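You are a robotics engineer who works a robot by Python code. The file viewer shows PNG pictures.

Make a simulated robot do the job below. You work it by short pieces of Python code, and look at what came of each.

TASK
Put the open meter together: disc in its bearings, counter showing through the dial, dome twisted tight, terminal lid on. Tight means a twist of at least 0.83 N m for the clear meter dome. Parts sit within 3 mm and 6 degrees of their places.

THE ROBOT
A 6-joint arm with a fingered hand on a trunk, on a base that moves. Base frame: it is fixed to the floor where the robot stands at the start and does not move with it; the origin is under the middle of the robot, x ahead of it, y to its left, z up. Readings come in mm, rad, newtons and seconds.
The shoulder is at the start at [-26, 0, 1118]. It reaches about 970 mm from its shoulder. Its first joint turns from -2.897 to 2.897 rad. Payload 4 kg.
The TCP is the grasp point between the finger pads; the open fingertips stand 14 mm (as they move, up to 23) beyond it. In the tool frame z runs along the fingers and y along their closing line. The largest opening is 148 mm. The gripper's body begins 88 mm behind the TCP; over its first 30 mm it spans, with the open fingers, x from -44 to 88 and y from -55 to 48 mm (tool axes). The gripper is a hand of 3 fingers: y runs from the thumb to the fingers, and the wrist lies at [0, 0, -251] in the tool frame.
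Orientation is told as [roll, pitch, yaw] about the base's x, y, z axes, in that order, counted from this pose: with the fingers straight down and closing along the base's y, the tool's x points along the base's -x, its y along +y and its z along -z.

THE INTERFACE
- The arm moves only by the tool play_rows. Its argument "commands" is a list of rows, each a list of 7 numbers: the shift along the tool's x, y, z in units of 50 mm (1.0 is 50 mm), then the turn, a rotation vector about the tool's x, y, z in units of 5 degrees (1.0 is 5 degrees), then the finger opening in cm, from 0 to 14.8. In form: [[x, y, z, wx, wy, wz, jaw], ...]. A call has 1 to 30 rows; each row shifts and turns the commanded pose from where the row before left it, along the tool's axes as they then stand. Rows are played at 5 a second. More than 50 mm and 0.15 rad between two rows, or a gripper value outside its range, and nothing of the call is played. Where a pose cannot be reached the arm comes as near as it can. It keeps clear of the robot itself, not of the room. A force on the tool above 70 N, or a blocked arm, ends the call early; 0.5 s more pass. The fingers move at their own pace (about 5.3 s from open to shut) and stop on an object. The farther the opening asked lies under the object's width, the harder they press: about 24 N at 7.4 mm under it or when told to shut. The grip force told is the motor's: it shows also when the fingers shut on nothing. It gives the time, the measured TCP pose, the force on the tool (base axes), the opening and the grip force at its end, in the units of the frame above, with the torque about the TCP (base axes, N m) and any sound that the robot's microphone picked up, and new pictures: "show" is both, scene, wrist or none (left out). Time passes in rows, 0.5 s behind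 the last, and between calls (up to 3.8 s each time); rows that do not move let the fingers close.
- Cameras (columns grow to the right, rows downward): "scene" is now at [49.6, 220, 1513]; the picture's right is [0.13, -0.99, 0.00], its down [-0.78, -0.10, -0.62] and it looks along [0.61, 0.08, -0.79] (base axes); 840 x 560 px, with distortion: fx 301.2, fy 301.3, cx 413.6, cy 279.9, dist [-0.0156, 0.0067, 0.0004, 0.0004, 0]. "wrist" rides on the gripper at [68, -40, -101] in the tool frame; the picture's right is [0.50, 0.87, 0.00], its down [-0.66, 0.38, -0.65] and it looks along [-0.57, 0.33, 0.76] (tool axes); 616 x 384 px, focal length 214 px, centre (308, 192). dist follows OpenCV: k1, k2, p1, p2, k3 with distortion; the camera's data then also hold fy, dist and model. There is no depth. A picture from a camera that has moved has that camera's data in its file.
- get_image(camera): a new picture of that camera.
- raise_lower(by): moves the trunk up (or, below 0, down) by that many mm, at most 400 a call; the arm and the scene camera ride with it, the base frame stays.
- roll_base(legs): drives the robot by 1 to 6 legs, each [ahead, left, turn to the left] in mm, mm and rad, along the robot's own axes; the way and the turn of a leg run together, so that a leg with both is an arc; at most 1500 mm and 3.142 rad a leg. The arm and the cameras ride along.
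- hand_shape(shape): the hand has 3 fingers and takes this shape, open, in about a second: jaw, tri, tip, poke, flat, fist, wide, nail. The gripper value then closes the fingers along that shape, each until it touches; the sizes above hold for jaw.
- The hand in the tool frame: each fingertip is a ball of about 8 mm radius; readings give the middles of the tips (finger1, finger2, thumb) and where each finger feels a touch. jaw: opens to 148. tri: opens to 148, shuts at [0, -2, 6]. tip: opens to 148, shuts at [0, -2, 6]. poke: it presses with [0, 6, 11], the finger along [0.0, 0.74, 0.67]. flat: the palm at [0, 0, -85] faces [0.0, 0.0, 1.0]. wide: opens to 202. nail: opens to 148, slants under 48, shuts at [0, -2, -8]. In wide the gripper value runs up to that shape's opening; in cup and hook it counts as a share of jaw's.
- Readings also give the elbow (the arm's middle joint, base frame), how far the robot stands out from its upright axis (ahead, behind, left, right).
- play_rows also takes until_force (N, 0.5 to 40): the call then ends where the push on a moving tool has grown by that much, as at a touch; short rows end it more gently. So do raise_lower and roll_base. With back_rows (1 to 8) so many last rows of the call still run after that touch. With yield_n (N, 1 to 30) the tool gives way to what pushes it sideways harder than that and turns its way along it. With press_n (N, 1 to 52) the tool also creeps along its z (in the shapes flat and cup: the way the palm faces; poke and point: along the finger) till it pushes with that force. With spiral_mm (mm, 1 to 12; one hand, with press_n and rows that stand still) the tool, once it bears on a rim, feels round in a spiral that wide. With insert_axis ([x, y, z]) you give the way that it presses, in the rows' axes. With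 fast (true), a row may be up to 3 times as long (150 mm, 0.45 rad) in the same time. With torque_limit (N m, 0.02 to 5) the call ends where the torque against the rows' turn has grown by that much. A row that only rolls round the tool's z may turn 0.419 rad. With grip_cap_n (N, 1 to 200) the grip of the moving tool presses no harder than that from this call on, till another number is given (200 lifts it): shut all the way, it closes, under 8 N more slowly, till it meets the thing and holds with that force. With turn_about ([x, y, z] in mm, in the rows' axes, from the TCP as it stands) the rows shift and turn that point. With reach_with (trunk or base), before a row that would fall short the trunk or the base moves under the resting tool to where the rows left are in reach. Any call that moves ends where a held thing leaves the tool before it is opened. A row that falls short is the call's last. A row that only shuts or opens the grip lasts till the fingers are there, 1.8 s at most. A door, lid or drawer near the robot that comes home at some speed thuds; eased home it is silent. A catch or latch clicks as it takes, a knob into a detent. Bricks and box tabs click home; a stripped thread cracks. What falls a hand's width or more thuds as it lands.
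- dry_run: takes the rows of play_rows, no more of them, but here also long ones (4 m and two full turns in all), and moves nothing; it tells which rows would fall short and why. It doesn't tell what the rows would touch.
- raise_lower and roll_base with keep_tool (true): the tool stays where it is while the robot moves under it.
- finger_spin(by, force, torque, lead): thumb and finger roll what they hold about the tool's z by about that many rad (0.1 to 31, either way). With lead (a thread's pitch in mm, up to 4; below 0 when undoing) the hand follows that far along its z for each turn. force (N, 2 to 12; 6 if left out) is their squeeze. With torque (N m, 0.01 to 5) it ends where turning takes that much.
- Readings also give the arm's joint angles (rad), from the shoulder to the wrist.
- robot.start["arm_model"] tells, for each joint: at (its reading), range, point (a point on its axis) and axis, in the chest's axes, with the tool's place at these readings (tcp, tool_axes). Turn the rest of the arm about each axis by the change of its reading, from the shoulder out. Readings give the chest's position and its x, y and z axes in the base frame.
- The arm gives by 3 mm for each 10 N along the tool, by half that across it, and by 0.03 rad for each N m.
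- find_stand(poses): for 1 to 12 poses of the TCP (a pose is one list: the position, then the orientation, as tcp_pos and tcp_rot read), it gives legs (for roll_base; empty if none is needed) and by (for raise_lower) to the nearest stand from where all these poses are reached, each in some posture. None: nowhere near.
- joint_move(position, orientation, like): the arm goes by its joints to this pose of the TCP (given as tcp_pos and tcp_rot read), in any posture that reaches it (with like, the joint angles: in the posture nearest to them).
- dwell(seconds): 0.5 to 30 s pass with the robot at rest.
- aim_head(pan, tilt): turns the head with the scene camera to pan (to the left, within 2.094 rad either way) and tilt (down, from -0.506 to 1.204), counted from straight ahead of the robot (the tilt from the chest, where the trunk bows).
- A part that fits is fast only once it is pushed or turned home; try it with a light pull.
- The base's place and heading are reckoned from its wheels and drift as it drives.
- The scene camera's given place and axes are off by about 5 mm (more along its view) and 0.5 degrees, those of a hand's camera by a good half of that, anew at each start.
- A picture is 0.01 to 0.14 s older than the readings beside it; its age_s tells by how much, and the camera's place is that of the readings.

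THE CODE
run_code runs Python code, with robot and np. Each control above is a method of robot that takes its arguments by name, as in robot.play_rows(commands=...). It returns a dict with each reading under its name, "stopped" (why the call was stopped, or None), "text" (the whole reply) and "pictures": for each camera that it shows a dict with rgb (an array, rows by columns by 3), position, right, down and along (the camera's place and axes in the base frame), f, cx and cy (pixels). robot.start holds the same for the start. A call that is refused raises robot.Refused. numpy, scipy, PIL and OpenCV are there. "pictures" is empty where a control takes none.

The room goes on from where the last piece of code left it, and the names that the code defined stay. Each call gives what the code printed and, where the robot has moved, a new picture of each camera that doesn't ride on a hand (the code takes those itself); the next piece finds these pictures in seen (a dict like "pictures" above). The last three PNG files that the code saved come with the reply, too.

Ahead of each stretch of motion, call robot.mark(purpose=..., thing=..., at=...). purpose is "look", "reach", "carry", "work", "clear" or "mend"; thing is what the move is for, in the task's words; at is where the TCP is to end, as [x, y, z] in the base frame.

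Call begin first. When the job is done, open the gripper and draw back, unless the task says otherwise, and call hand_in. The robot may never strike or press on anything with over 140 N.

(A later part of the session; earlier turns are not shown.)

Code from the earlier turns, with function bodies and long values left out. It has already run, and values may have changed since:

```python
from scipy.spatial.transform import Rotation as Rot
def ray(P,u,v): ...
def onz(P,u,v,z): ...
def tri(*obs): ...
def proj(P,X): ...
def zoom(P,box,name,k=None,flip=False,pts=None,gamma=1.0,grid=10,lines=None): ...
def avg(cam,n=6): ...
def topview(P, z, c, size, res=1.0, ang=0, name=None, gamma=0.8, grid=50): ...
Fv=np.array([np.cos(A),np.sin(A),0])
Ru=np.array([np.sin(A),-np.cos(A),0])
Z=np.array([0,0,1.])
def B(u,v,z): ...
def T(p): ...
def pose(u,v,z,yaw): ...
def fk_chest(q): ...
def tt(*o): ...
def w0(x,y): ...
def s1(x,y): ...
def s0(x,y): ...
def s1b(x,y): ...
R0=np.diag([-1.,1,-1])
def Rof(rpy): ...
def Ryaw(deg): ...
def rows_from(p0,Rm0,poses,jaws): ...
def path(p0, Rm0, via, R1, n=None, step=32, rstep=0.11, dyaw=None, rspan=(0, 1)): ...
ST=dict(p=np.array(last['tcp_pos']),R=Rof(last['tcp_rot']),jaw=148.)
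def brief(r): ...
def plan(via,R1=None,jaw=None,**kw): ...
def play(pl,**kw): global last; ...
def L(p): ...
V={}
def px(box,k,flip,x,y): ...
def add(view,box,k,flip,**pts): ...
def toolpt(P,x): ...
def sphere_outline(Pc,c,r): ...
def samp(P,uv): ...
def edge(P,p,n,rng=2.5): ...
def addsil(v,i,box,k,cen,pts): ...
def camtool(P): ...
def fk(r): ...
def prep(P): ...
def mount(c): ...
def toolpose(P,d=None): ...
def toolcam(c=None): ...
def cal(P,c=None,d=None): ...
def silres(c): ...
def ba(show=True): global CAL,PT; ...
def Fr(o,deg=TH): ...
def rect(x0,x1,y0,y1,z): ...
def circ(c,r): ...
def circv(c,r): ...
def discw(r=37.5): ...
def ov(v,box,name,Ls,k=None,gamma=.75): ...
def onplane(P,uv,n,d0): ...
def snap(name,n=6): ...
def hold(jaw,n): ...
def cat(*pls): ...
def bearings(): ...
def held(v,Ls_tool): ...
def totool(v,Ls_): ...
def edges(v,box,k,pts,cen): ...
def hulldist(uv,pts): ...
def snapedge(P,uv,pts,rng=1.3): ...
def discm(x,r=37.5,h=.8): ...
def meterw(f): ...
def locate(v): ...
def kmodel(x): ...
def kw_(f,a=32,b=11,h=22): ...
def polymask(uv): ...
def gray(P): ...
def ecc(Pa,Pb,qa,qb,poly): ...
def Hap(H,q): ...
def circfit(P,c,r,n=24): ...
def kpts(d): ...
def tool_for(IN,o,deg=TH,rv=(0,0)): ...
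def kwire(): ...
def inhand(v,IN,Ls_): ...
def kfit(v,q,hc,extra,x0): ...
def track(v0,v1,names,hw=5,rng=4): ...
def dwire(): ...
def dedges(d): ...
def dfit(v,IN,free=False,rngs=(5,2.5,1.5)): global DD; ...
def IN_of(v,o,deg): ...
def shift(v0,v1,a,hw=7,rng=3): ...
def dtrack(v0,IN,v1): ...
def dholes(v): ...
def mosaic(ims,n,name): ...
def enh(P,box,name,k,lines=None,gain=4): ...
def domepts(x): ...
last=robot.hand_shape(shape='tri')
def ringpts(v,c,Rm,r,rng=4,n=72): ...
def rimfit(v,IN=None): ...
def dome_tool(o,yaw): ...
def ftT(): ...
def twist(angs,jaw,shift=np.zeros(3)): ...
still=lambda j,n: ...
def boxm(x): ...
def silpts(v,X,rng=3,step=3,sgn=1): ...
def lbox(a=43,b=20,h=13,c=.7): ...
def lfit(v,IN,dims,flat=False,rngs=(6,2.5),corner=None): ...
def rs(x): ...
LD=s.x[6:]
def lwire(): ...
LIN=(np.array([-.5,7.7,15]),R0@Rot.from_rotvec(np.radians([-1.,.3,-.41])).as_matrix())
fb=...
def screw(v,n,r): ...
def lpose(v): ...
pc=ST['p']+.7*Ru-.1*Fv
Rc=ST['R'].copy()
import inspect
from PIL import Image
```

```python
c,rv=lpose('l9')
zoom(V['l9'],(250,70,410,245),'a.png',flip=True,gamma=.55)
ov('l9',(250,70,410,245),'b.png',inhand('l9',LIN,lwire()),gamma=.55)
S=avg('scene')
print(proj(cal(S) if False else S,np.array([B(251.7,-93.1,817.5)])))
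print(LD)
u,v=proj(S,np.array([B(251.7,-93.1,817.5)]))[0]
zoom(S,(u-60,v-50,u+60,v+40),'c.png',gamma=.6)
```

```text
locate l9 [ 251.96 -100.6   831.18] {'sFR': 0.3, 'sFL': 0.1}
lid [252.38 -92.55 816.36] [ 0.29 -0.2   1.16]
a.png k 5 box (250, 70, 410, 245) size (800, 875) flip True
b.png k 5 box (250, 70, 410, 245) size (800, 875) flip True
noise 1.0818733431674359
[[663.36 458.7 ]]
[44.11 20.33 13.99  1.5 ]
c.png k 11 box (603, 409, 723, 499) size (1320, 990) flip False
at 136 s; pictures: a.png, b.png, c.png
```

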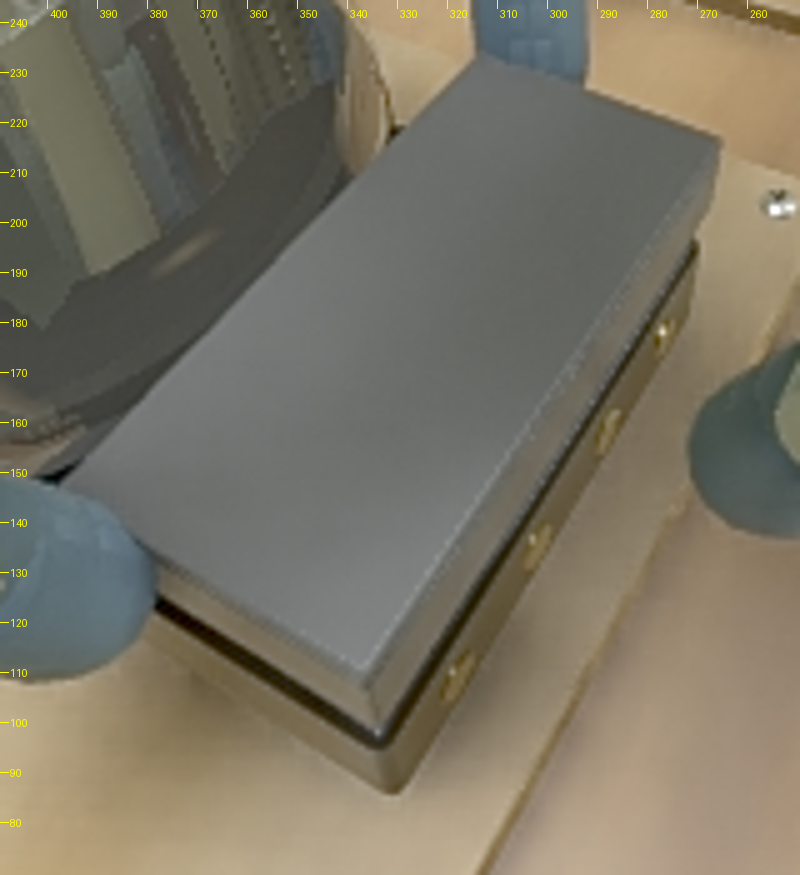

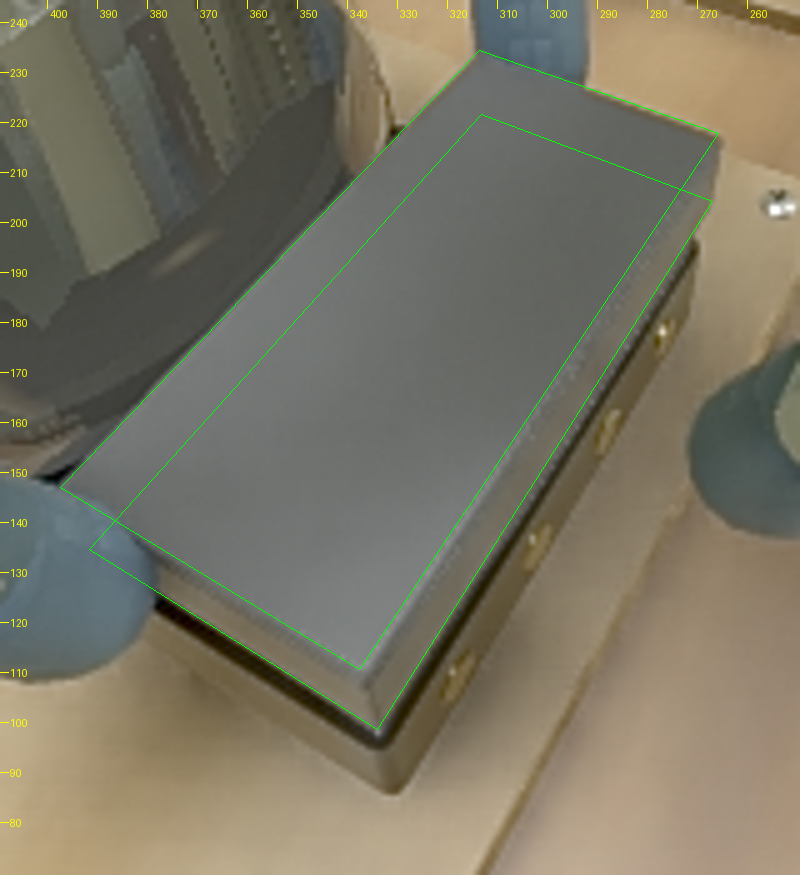

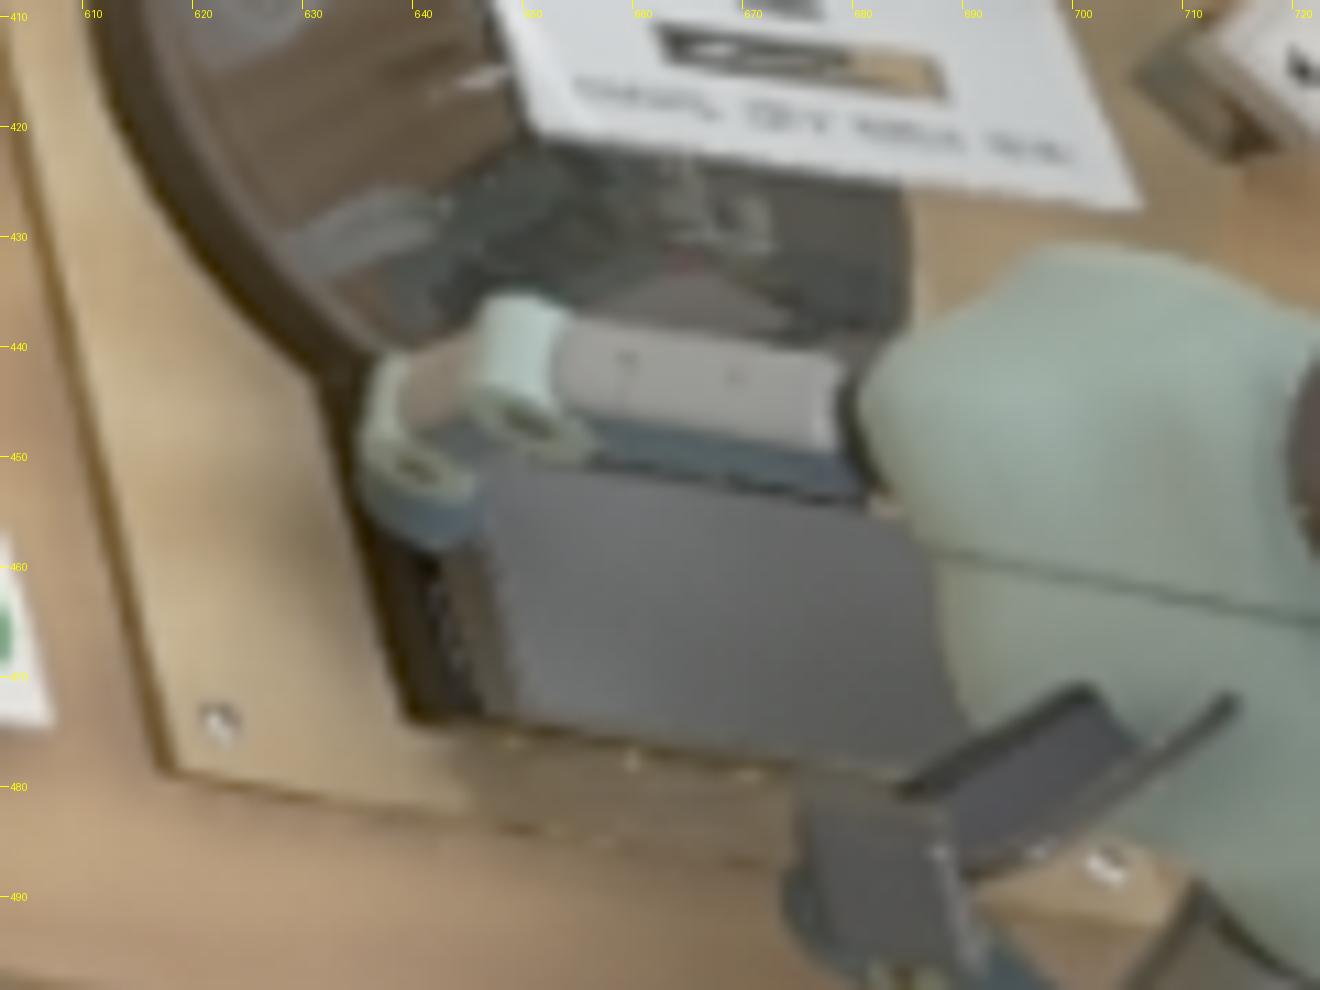

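```python
print([(k,np.round(T(V[k]['p0'])).tolist()) for k in list(V.keys())[-16:] if 'p0' in V[k]])
print(T(pc),np.degrees(Rot.from_matrix(Rc@R0).as_euler('xyz')))
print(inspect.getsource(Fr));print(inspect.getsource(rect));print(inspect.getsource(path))
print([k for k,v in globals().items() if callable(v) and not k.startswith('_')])
```

```text
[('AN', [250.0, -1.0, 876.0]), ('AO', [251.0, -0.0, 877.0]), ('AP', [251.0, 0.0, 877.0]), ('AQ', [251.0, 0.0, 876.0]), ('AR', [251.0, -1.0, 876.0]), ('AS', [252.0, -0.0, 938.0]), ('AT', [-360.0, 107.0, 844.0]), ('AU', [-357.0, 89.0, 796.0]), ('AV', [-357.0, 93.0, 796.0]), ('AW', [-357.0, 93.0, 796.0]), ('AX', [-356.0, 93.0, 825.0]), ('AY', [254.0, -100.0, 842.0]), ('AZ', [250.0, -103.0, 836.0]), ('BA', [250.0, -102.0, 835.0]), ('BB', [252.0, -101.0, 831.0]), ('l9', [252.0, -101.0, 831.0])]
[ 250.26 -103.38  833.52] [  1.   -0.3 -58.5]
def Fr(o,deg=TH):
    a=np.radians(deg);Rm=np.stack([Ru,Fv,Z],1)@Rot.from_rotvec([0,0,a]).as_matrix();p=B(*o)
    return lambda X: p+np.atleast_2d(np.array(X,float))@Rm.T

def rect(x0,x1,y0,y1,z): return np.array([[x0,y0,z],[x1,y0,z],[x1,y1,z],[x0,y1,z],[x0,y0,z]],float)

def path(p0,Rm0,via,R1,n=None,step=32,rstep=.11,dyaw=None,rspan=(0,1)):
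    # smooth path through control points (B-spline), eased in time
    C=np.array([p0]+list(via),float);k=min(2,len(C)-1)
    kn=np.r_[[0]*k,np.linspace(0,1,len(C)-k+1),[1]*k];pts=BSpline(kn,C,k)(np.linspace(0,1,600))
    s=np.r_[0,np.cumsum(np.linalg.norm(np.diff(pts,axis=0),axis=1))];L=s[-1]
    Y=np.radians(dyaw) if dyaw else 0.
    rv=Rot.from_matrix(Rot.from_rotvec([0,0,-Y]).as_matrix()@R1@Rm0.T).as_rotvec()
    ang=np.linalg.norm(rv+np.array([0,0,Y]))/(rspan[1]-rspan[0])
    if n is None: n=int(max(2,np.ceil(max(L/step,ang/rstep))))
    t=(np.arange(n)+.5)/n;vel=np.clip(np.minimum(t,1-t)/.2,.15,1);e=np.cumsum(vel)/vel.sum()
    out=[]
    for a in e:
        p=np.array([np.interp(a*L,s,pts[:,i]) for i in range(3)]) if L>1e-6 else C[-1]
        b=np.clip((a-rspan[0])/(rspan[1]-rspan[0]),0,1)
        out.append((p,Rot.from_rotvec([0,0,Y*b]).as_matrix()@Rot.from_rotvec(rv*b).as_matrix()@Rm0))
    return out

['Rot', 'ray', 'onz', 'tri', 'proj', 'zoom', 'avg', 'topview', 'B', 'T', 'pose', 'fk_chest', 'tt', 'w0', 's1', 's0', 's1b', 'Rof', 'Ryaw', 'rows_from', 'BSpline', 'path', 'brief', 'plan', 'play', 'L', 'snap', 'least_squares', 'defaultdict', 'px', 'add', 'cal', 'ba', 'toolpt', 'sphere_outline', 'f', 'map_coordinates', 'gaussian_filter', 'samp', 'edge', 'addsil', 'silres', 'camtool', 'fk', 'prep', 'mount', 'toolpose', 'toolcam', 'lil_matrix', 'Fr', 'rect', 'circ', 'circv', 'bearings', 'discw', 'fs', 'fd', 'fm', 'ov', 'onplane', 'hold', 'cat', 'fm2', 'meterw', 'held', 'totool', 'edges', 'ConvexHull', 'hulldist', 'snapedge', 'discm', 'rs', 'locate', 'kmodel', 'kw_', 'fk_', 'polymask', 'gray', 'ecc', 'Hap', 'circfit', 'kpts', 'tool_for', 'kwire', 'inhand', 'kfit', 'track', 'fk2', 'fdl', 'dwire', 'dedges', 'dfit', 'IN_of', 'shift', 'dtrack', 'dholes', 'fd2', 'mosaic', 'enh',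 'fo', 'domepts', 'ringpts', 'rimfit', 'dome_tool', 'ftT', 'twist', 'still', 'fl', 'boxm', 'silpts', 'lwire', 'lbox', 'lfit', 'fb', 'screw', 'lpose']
at 136 s; pictures: none, as the robot has not moved
```

```python
zoom(V['AY'],(250,70,420,245),'a.png',flip=True,gamma=.5)
zoom(V['BA'],(250,70,420,245),'b.png',flip=True,gamma=.5)
zoom(V['l9'],(250,70,420,245),'c.png',flip=True,gamma=.5)
```

```text
a.png k 5 box (250, 70, 420, 245) size (850, 875) flip True
b.png k 5 box (250, 70, 420, 245) size (850, 875) flip True
c.png k 5 box (250, 70, 420, 245) size (850, 875) flip True
at 136 s; pictures: a.png, b.png, c.png
```

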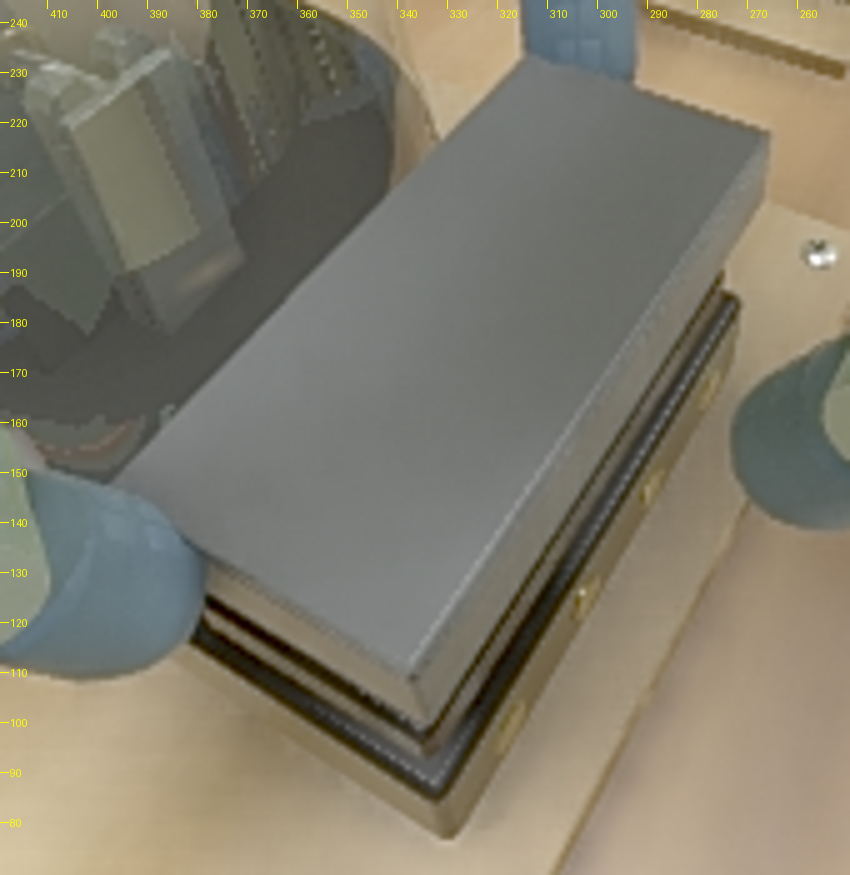

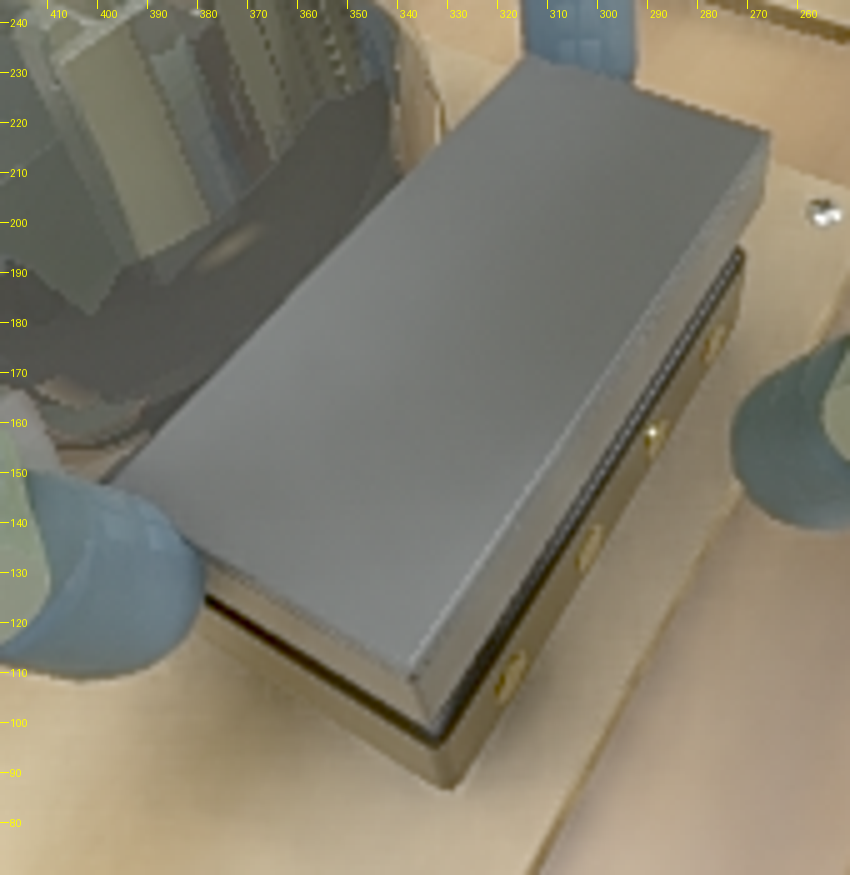

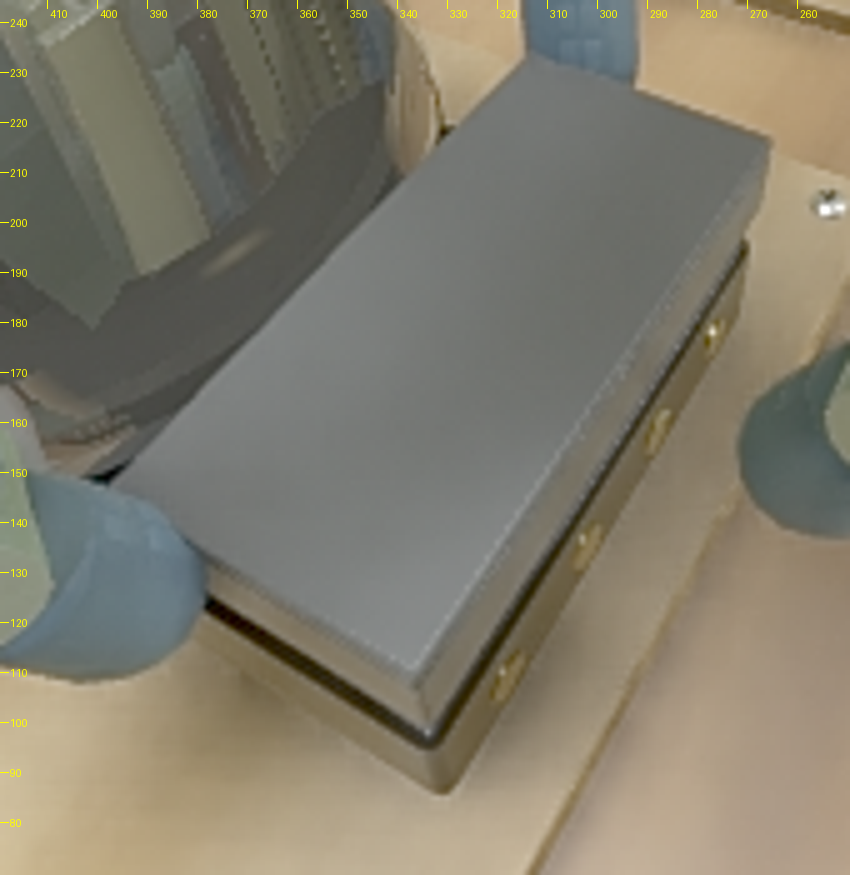

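```python
for k in V:
    P=V[k]
    if 'p0' not in P: print(k,'scene');continue
    C=cal(P);X=fb([0,0,0]);uv=proj(C,X)[0];d=(X[0]-np.array(C['position']))
    if d@np.array(C['along'])>0 and 0<uv[0]<616 and 0<uv[1]<384: print(k,np.round(uv),round(np.linalg.norm(d)),np.round(T(np.array(C['position']))))
```

```text
A [209.  54.] 296 [ 140.  -84. 1092.]
B [259.  41.] 249 [ 207.  -74. 1062.]
S scene
G [224.  73.] 210 [ 183.  -56. 1012.]
H [214.  78.] 193 [183. -53. 994.]
I [211.  82.] 183 [183. -55. 983.]
J [227.  69.] 225 [ 183.  -54. 1028.]
O [202.  57.] 226 [ 184.  -21. 1020.]
P [198.  54.] 222 [ 185.  -19. 1016.]
Q [202.  55.] 221 [ 185.  -23. 1017.]
R [196.  56.] 213 [ 185.  -22. 1007.]
T [196.  56.] 213 [ 185.  -22. 1007.]
s scene
U [102.  11.] 275 [ 166.   46. 1039.]
AA [369. 162.] 227 [ 320.   20. 1002.]
AB [369. 163.] 222 [319.  18. 998.]
AC [373. 171.] 212 [319.  18. 984.]
AD [369. 163.] 222 [319.  18. 998.]
AE [384. 141.] 258 [ 304.   36. 1034.]
AF [ 93. 267.] 514 [ -71.  262. 1004.]
AG [ 65. 303.] 496 [-71. 260. 948.]
AH [ 61. 306.] 497 [-72. 262. 946.]
AI [ 75. 289.] 504 [-72. 263. 968.]
AJ [384.  39.] 266 [ 317.  -45. 1071.]
AK [418.  56.] 188 [318. -46. 987.]
AL [425.  54.] 180 [317. -44. 978.]
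AM [425.  53.] 180 [317. -44. 978.]
AP [230.   1.] 164 [217. -73. 976.]
AQ [214.  15.] 166 [208. -68. 976.]
AR [215.  20.] 166 [207. -70. 976.]
AS [237.  15.] 226 [ 206.  -68. 1038.]
AY [321. 161.] 150 [ 187. -146.  942.]
AZ [322. 173.] 148 [ 182. -149.  935.]
BA [321. 172.] 146 [ 183. -147.  934.]
BB [321. 174.] 142 [ 184. -147.  930.]
l9 [321. 174.] 142 [ 184. -147.  930.]
at 136 s; pictures: none, as the robot has not moved
```

```python
Ls=[fb(rect(-39.5,39.5,-16.5,16.5,0)),fb(rect(-44.1,44.1,-20.3,20.3,-9))]
for v,fn in (('I','a.png'),('AJ','b.png'),('AL','c.png')):
    uv=proj(cal(V[v]),np.vstack(Ls));x0,y0=uv.min(0)-14;x1,y1=uv.max(0)+14
    zoom(V[v],(x0,max(0,y0),x1,y1),fn,flip=True,gamma=.5,pts=uv)
```

```text
a.png k 6 box (163, 0, 278, 153) size (690, 918) flip True
b.png k 9 box (327, 0, 430, 102) size (927, 918) flip True
c.png k 7 box (348, 0, 480, 134) size (924, 938) flip True
at 136 s; pictures: a.png, b.png, c.png
```

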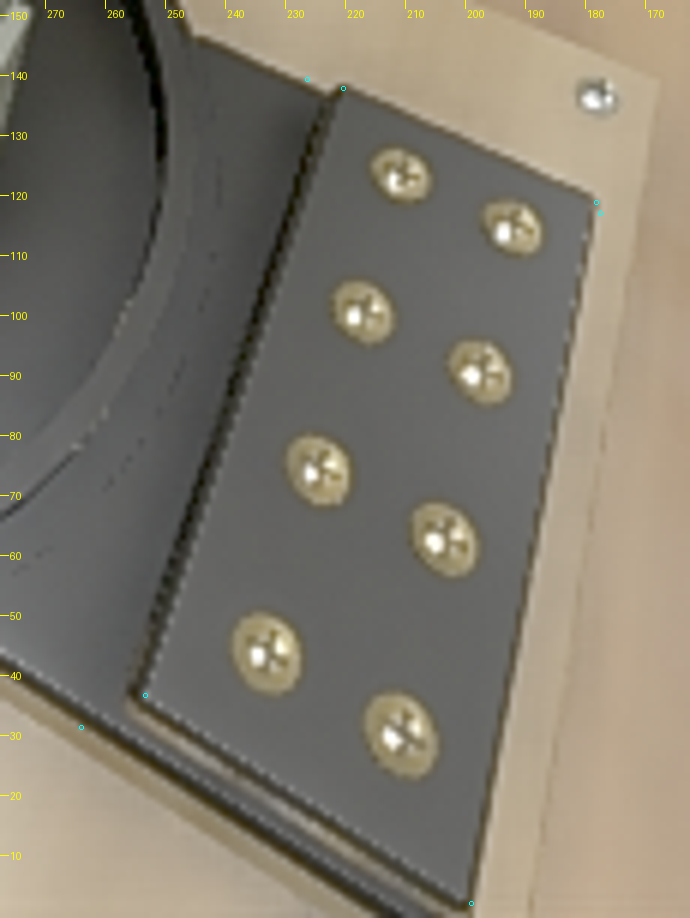

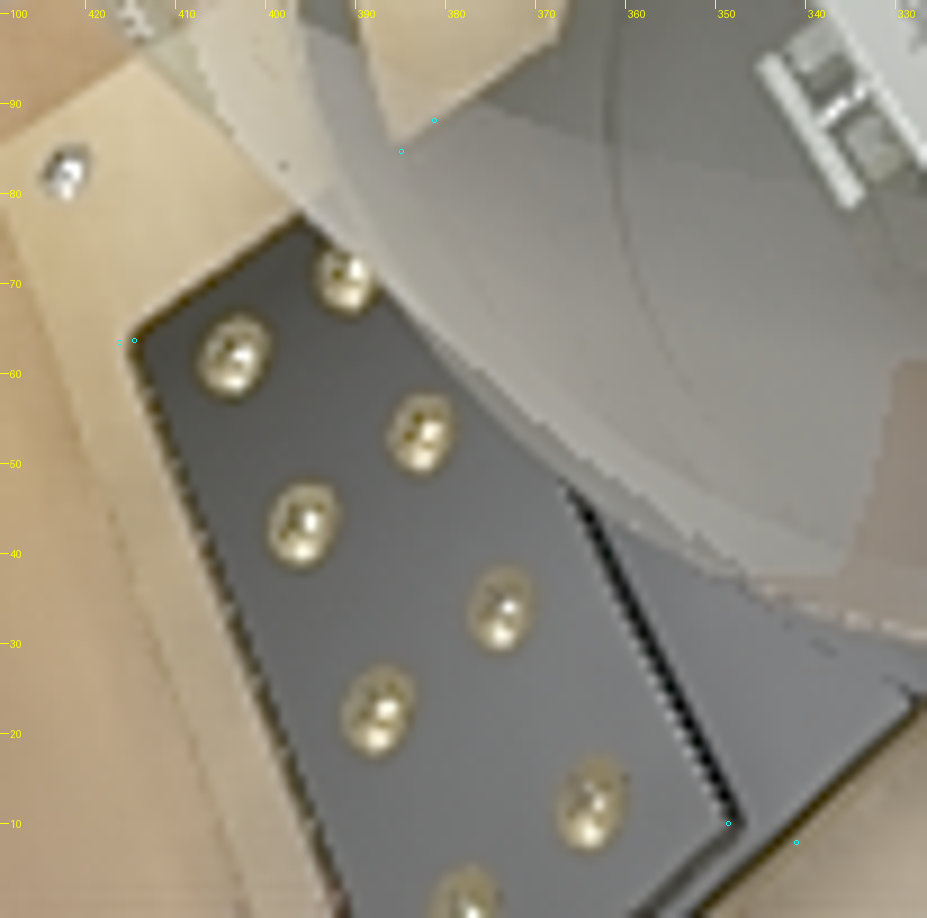

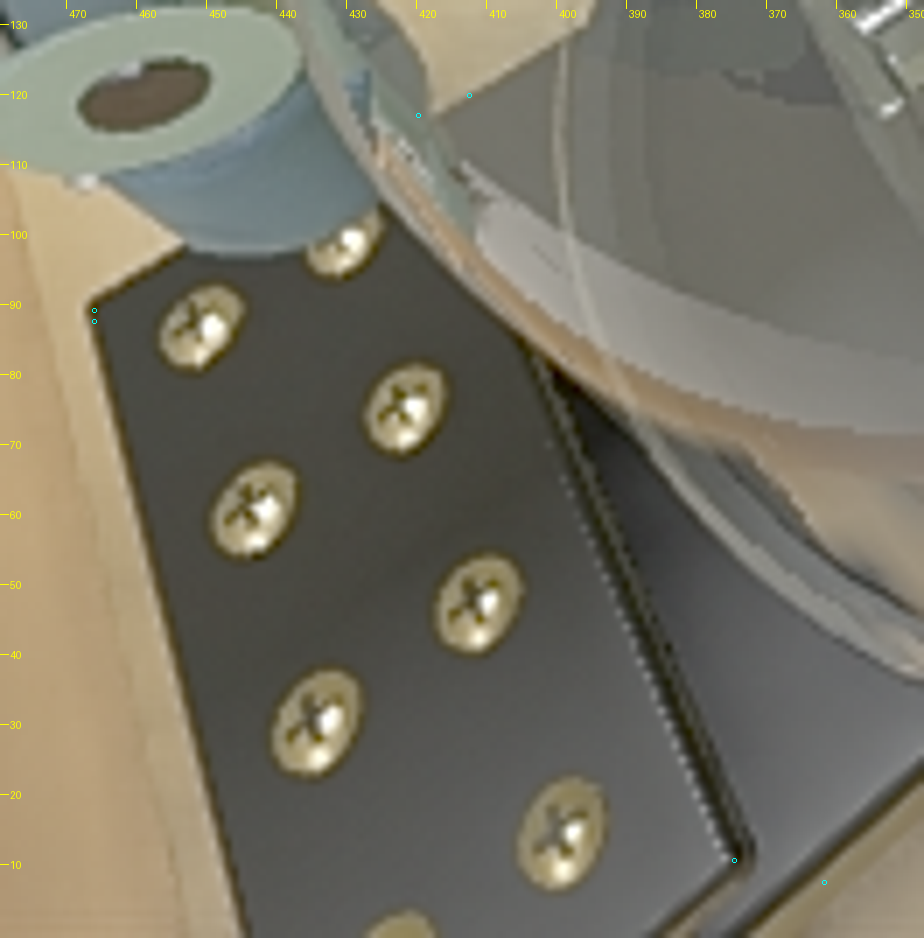

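```python
ST['p']=V['l9']['p0'].copy();ST['R']=V['l9']['R0'].copy()
robot.mark(purpose='work',thing='terminal lid',at=L(B(251.5,-101,823.5)))
r=play(hold(72,6),press_n=5)
print(r['text']);ftT()
snap('BC');lpose('BC')
ov('BC',(250,70,420,245),'b.png',inhand('BC',LIN,lwire()),gamma=.5)
zoom(V['BC'],(250,70,420,245),'c.png',flip=True,gamma=.5)
```

```text
t 137.1 T [ 251.87 -101.54  825.  ] rot [  1.43  -0.34 -58.38] F [1.7, 1.2, 4.6] M [0.08, -0.13, -0.03] gap 74.7 ff 11.6 stop None
   mean force: [1.47, 0.59, 0.98] | fingertips: [[48.5, 20.6, 6.7], [-48.7, 21.9, 5.9], [-0.3, -34.0, 3.6]] | touch: [[42.9, 20.9, 5.9], [-44.4, 20.4, 5.9], -] | joint angles: [0.883, 0.499, 0.0, 2.367, 0.637, 0.206, -1.517] | joints allow a turn about the tool's z of: [4.538, -1.571] | trunk travel left (down, up): [-268.0, 49.0]
   cmd [ 251.87 -101.54  825.  ]
time_s: 137.1
tcp_pos: [588.0, 131.1, 825.0]
tcp_rot: [0.025, -0.006, -1.019]
ft_force: [1.7, 1.2, 4.6]
mean force: [1.47, 0.59, 0.98]
torque: [0.08, -0.13, -0.03]
finger_gap: 74.7
finger_force: 11.6
shape: tri
fingertips: [[48.5, 20.6, 6.7], [-48.7, 21.9, 5.9], [-0.3, -34.0, 3.6]]
touch: [[42.9, 20.9, 5.9], [-44.4, 20.4, 5.9], -]
joint angles: [0.883, 0.499, 0.0, 2.367, 0.637, 0.206, -1.517]
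elbow: [498.4, 194.8, 1406.7]
joints allow a turn about the tool's z of: [4.538, -1.571]
trunk travel left (down, up): [-268.0, 49.0]
robot x, y, heading: [282.8, 266.0, 0.532]
stands out: [260.0, 283.0, 335.0, 341.0]
chest position: [235.9, 232.2, 1121.3]
chest axes: [[0.8505, 0.5071, -0.1395], [-0.5121, 0.8589, -0.0001], [0.1197, 0.0715, 0.9902]]
head pan, tilt: [0.129, 0.906]
F [0.22 1.57 0.98] M [ 0.15  0.   -0.03]
  snap BC [ 252.03 -101.91  824.82] [  1.39  -0.42 -58.44]
locate BC [ 251.43 -101.3   825.33] {'sFR': 0.3, 'sFL': 0.1}
lid [251.81 -93.22 810.52] [ 0.39 -0.12  1.17]
b.png k 5 box (250, 70, 420, 245) size (850, 875) flip True
c.png k 5 box (250, 70, 420, 245) size (850, 875) flip True
at 137 s; pictures: scene, b.png, c.png
```

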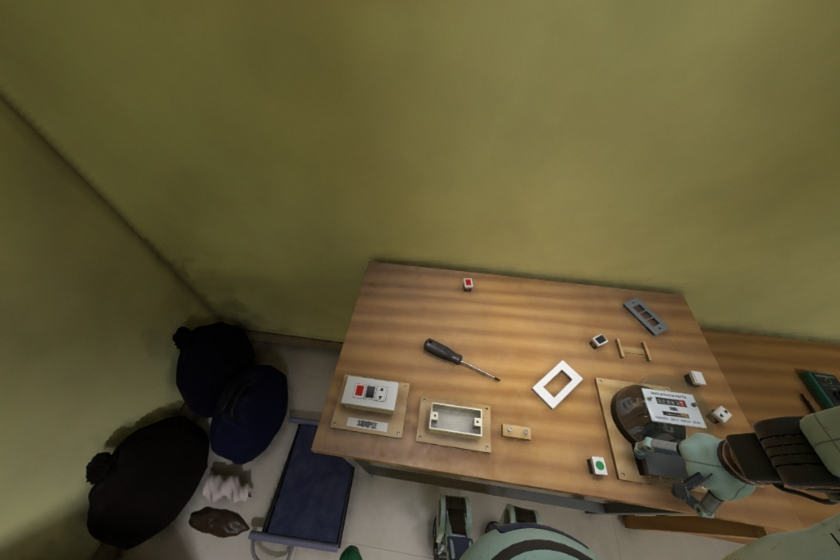

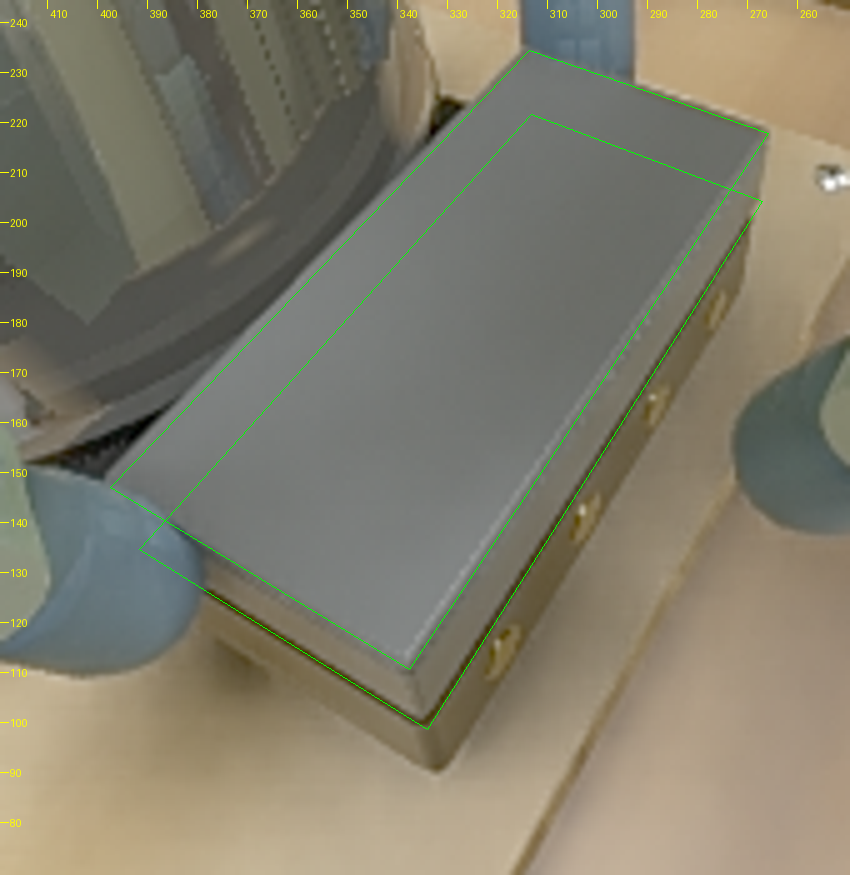

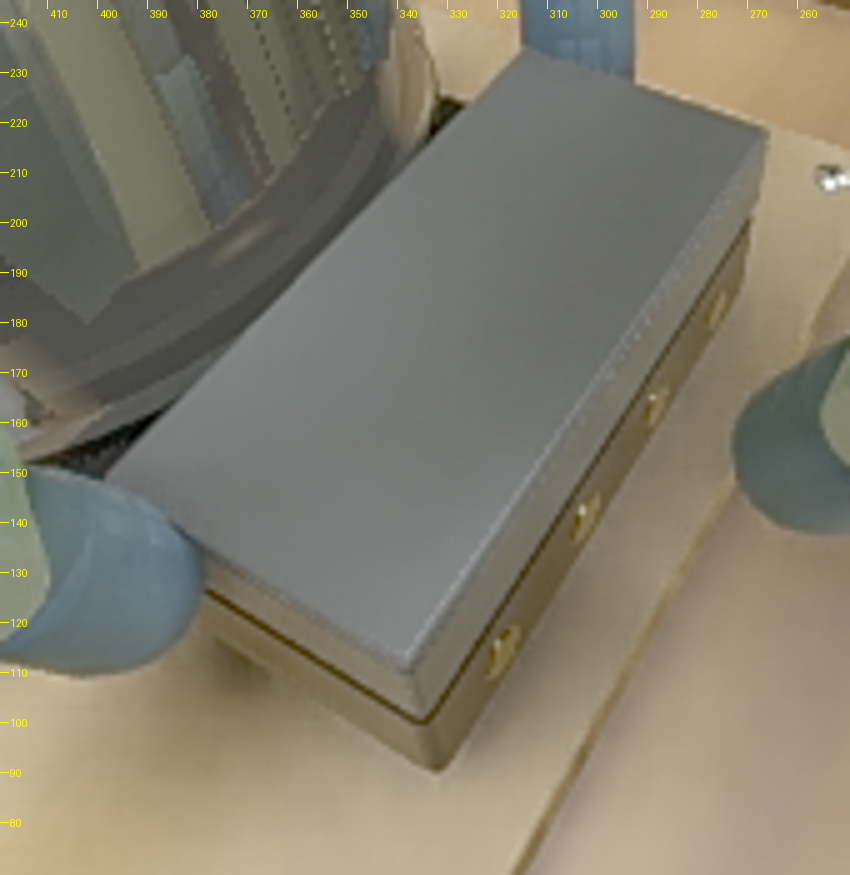

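```python
robot.mark(purpose='work',thing='terminal lid',at=L(B(251.5,-101,822.5)))
r=play(hold(72,7),press_n=15)
print(r['text']);ftT()
snap('BD');lpose('BD')
ov('BD',(250,70,420,245),'b.png',inhand('BD',LIN,lwire()),gamma=.5)
zoom(V['BD'],(250,70,420,245),'c.png',flip=True,gamma=.5)
```

```text
t 138.9 T [ 251.37 -100.21  821.5 ] rot [  1.55  -0.46 -58.44] F [0.4, 0.8, 12.7] M [0.13, -0.2, 0.01] gap 74.2 ff 10.1 stop None
   mean force: [1.38, 0.33, 10.7] | fingertips: [[48.6, 20.7, 5.6], [-49.0, 21.0, 5.7], [-0.3, -34.0, 3.6]] | touch: [[43.1, 20.2, 4.5], [-43.6, 20.0, 4.8], -] | joint angles: [0.881, 0.51, 0.0, 2.365, 0.672, 0.197, -1.548] | joints allow a turn about the tool's z of: [4.538, -1.396] | trunk travel left (down, up): [-268.0, 49.0] | heard: snap
   cmd [ 251.37 -100.21  821.5 ]
time_s: 138.9
tcp_pos: [588.9, 132.2, 821.5]
tcp_rot: [0.027, -0.008, -1.02]
ft_force: [0.4, 0.8, 12.7]
mean force: [1.38, 0.33, 10.7]
torque: [0.13, -0.2, 0.01]
finger_gap: 74.2
finger_force: 10.1
shape: tri
fingertips: [[48.6, 20.7, 5.6], [-49.0, 21.0, 5.7], [-0.3, -34.0, 3.6]]
touch: [[43.1, 20.2, 4.5], [-43.6, 20.0, 4.8], -]
joint angles: [0.881, 0.51, 0.0, 2.365, 0.672, 0.197, -1.548]
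elbow: [499.3, 195.2, 1403.1]
joints allow a turn about the tool's z of: [4.538, -1.396]
trunk travel left (down, up): [-268.0, 49.0]
robot x, y, heading: [282.7, 266.0, 0.532]
stands out: [260.0, 283.0, 335.0, 342.0]
chest position: [235.2, 232.2, 1121.2]
chest axes: [[0.8507, 0.507, -0.1391], [-0.512, 0.859, -0.0004], [0.1193, 0.0715, 0.9903]]
head pan, tilt: [0.129, 0.906]
heard: snap
F [ 0.4   1.36 10.7 ] M [0.24 0.01 0.01]
  snap BD [ 251.34 -100.94  821.18] [  1.52  -0.52 -58.46]
locate BD [ 251.45 -100.45  821.91] {'sFR': 0.2, 'sFL': 0.0}
lid [251.87 -92.34 807.12] [ 0.53 -0.21  1.15]
b.png k 5 box (250, 70, 420, 245) size (850, 875) flip True
c.png k 5 box (250, 70, 420, 245) size (850, 875) flip True
at 139 s; pictures: scene, b.png, c.png
```

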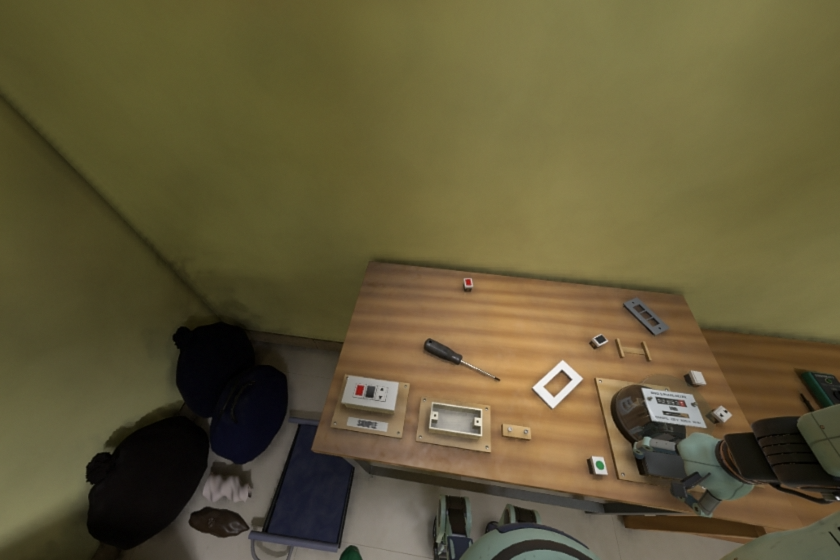

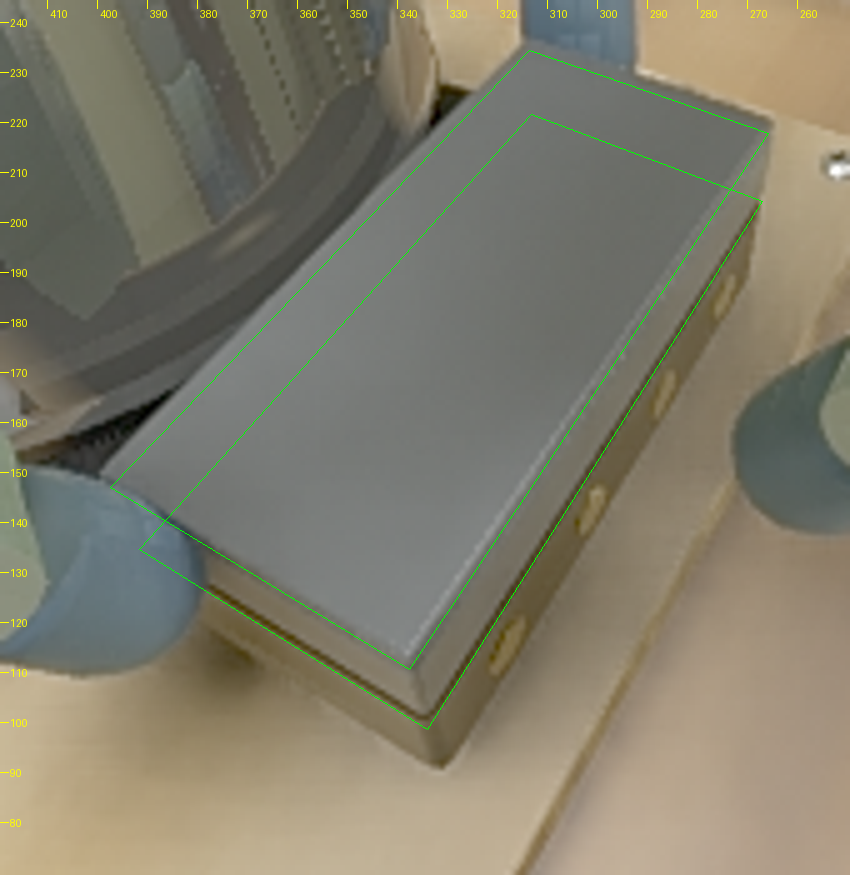

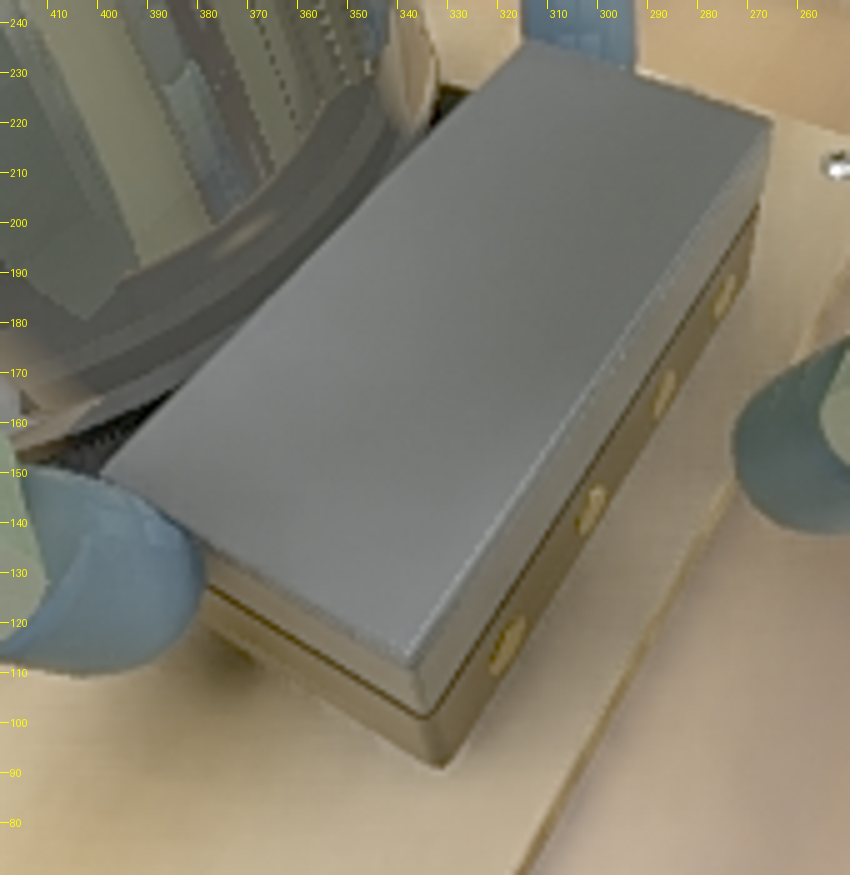

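```python
robot.mark(purpose='work',thing='terminal lid',at=L(B(251.5,-101,825.5)))
r=play(cat(plan([ST['p']+Z*6],n=4),) if False else plan([ST['p']+Z*6],n=4));print(r['ft_force'],r.get('heard'))
fz=r['ft_force'][2]
if fz>-2:
    d=float(np.clip((fz+3)*.4,.8,2.5))
    r=play(plan([ST['p']+Z*d],n=2));print(d,r['ft_force'],r.get('heard'))
snap('BE');lpose('BE')
zoom(V['BE'],(250,70,420,245),'c.png',flip=True,gamma=.5)
```

```text
t 140.2 T [ 251.32 -101.1   824.8 ] rot [  0.97  -0.52 -58.56] F [0.7, 0.5, 1.4] M [0.04, -0.06, -0.05] gap 74.6 ff 9.9 stop None
   fingertips: [[49.2, 20.9, 6.8], [-48.5, 21.0, 5.9], [-0.3, -34.0, 3.6]] | touch: [[44.2, 21.0, 5.8], [-44.0, 20.7, 5.4], -] | joint angles: [0.878, 0.503, 0.0, 2.363, 0.616, 0.204, -1.491] | joints allow a turn about the tool's z of: [4.538, -1.571] | trunk travel left (down, up): [-268.0, 49.0]
   cmd [ 251.37 -100.21  827.5 ]
[0.7, 0.5, 1.4] None
t 141.2 T [ 251.15 -100.2   825.2 ] rot [  0.97  -0.52 -58.44] F [1.8, 0.0, -1.5] M [-0.01, 0.05, -0.02] gap 75.3 ff 11.1 stop None
   fingertips: [[49.2, 20.9, 6.8], [-49.1, 20.8, 6.7], [-0.3, -34.0, 3.6]] | touch: [[43.2, 20.8, 6.4], [-44.0, 22.2, 5.4], -] | joint angles: [0.878, 0.499, 0.0, 2.365, 0.6, 0.206, -1.475] | joints allow a turn about the tool's z of: [4.538, -1.571] | trunk travel left (down, up): [-268.0, 49.0]
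   cmd [ 251.37 -100.21  829.26]
1.7600000000000002 [1.8, 0.0, -1.5] None
  snap BE [ 251.12 -101.16  824.71] [  1.    -0.5  -58.48]
locate BE [ 251.32 -100.88  824.79] {'sFR': 0.0, 'sFL': 0.0}
lid [251.74 -92.91 809.93] [ 0.01 -0.2   1.11]
c.png k 5 box (250, 70, 420, 245) size (850, 875) flip True
at 141 s; pictures: scene, c.png
```

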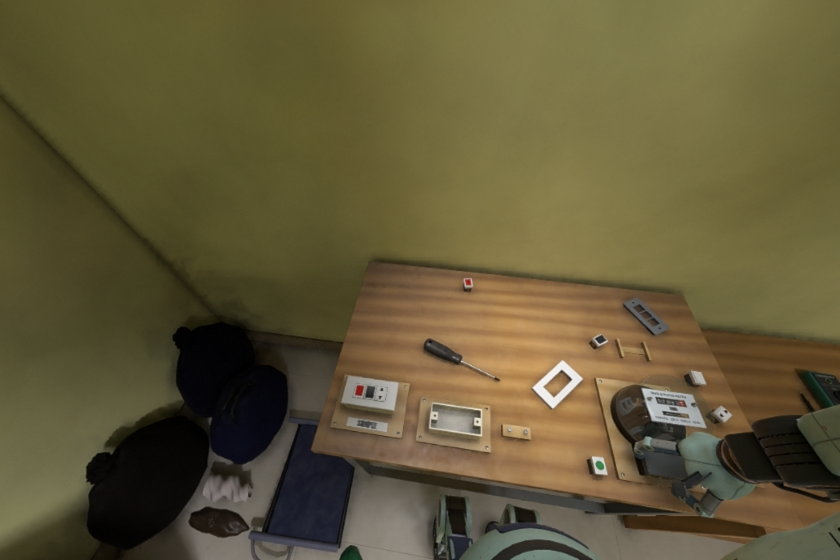

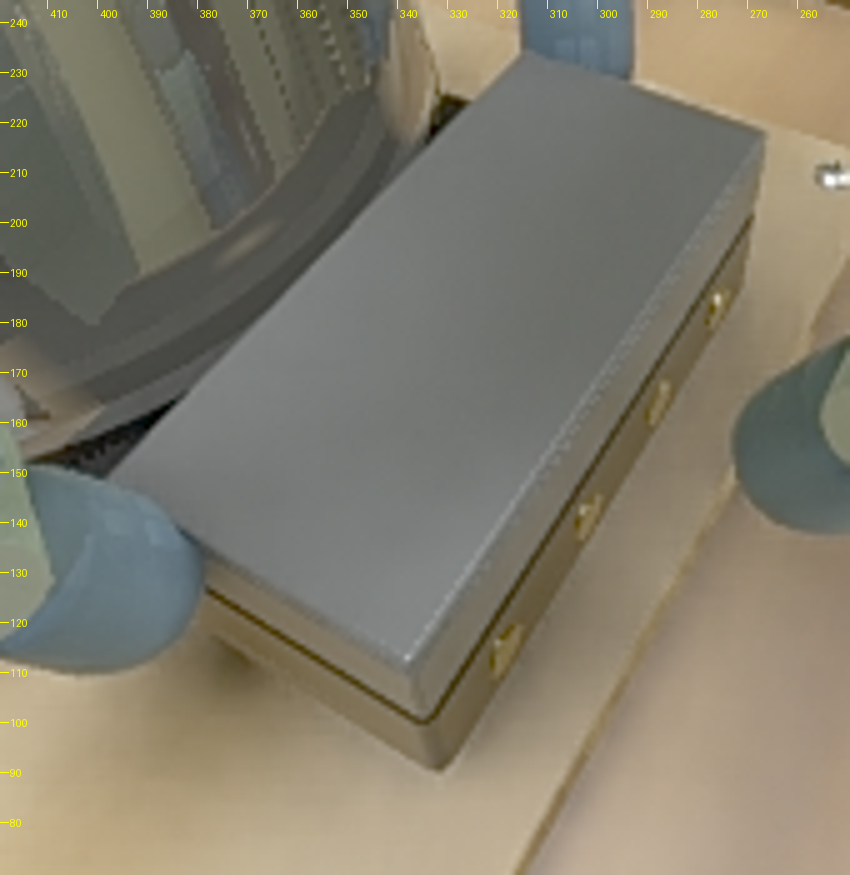

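```python
pl=plan([ST['p']+Z*1.1],n=2)
rows,ps,js=pl
pl=(rows+[[0,0,0,0,0,0,7.2]]*2,ps+[ps[-1]]*2,js+[72]*2)
r=play(pl);print(r['ft_force'],r.get('heard'));ftT()
snap('BF');lpose('BF')
zoom(V['BF'],(250,70,420,245),'c.png',flip=True,gamma=.5)
```

```text
t 142.4 T [ 251.22 -100.47  825.2 ] rot [  0.97  -0.52 -58.44] F [2.7, 1.5, -3.2] M [0.04, 0.05, -0.02] gap 75.7 ff 11.5 stop None
   mean force: [2.33, 1.76, -2.81] | fingertips: [[49.1, 22.1, 5.9], [-49.1, 20.8, 6.7], [-0.5, -35.2, 3.7]] | touch: [[43.3, 21.7, 6.9], [-44.1, 22.5, 6.5], -] | joint angles: [0.878, 0.499, 0.0, 2.365, 0.6, 0.206, -1.475] | joints allow a turn about the tool's z of: [4.538, -1.571] | trunk travel left (down, up): [-268.0, 49.0]
   cmd [ 251.37 -100.21  830.36]
[2.7, 1.5, -3.2] None
F [-0.36  2.9  -2.81] M [-0.02  0.06 -0.02]
  snap BF [ 250.87 -101.02  824.43] [  0.99  -0.51 -58.47]
locate BF [ 251.42 -101.18  824.82] {'sFR': 0.2, 'sFL': 0.1}
lid [251.84 -93.21 809.96] [-0.01 -0.21  1.13]
c.png k 5 box (250, 70, 420, 245) size (850, 875) flip True
at 142 s; pictures: scene, c.png
```

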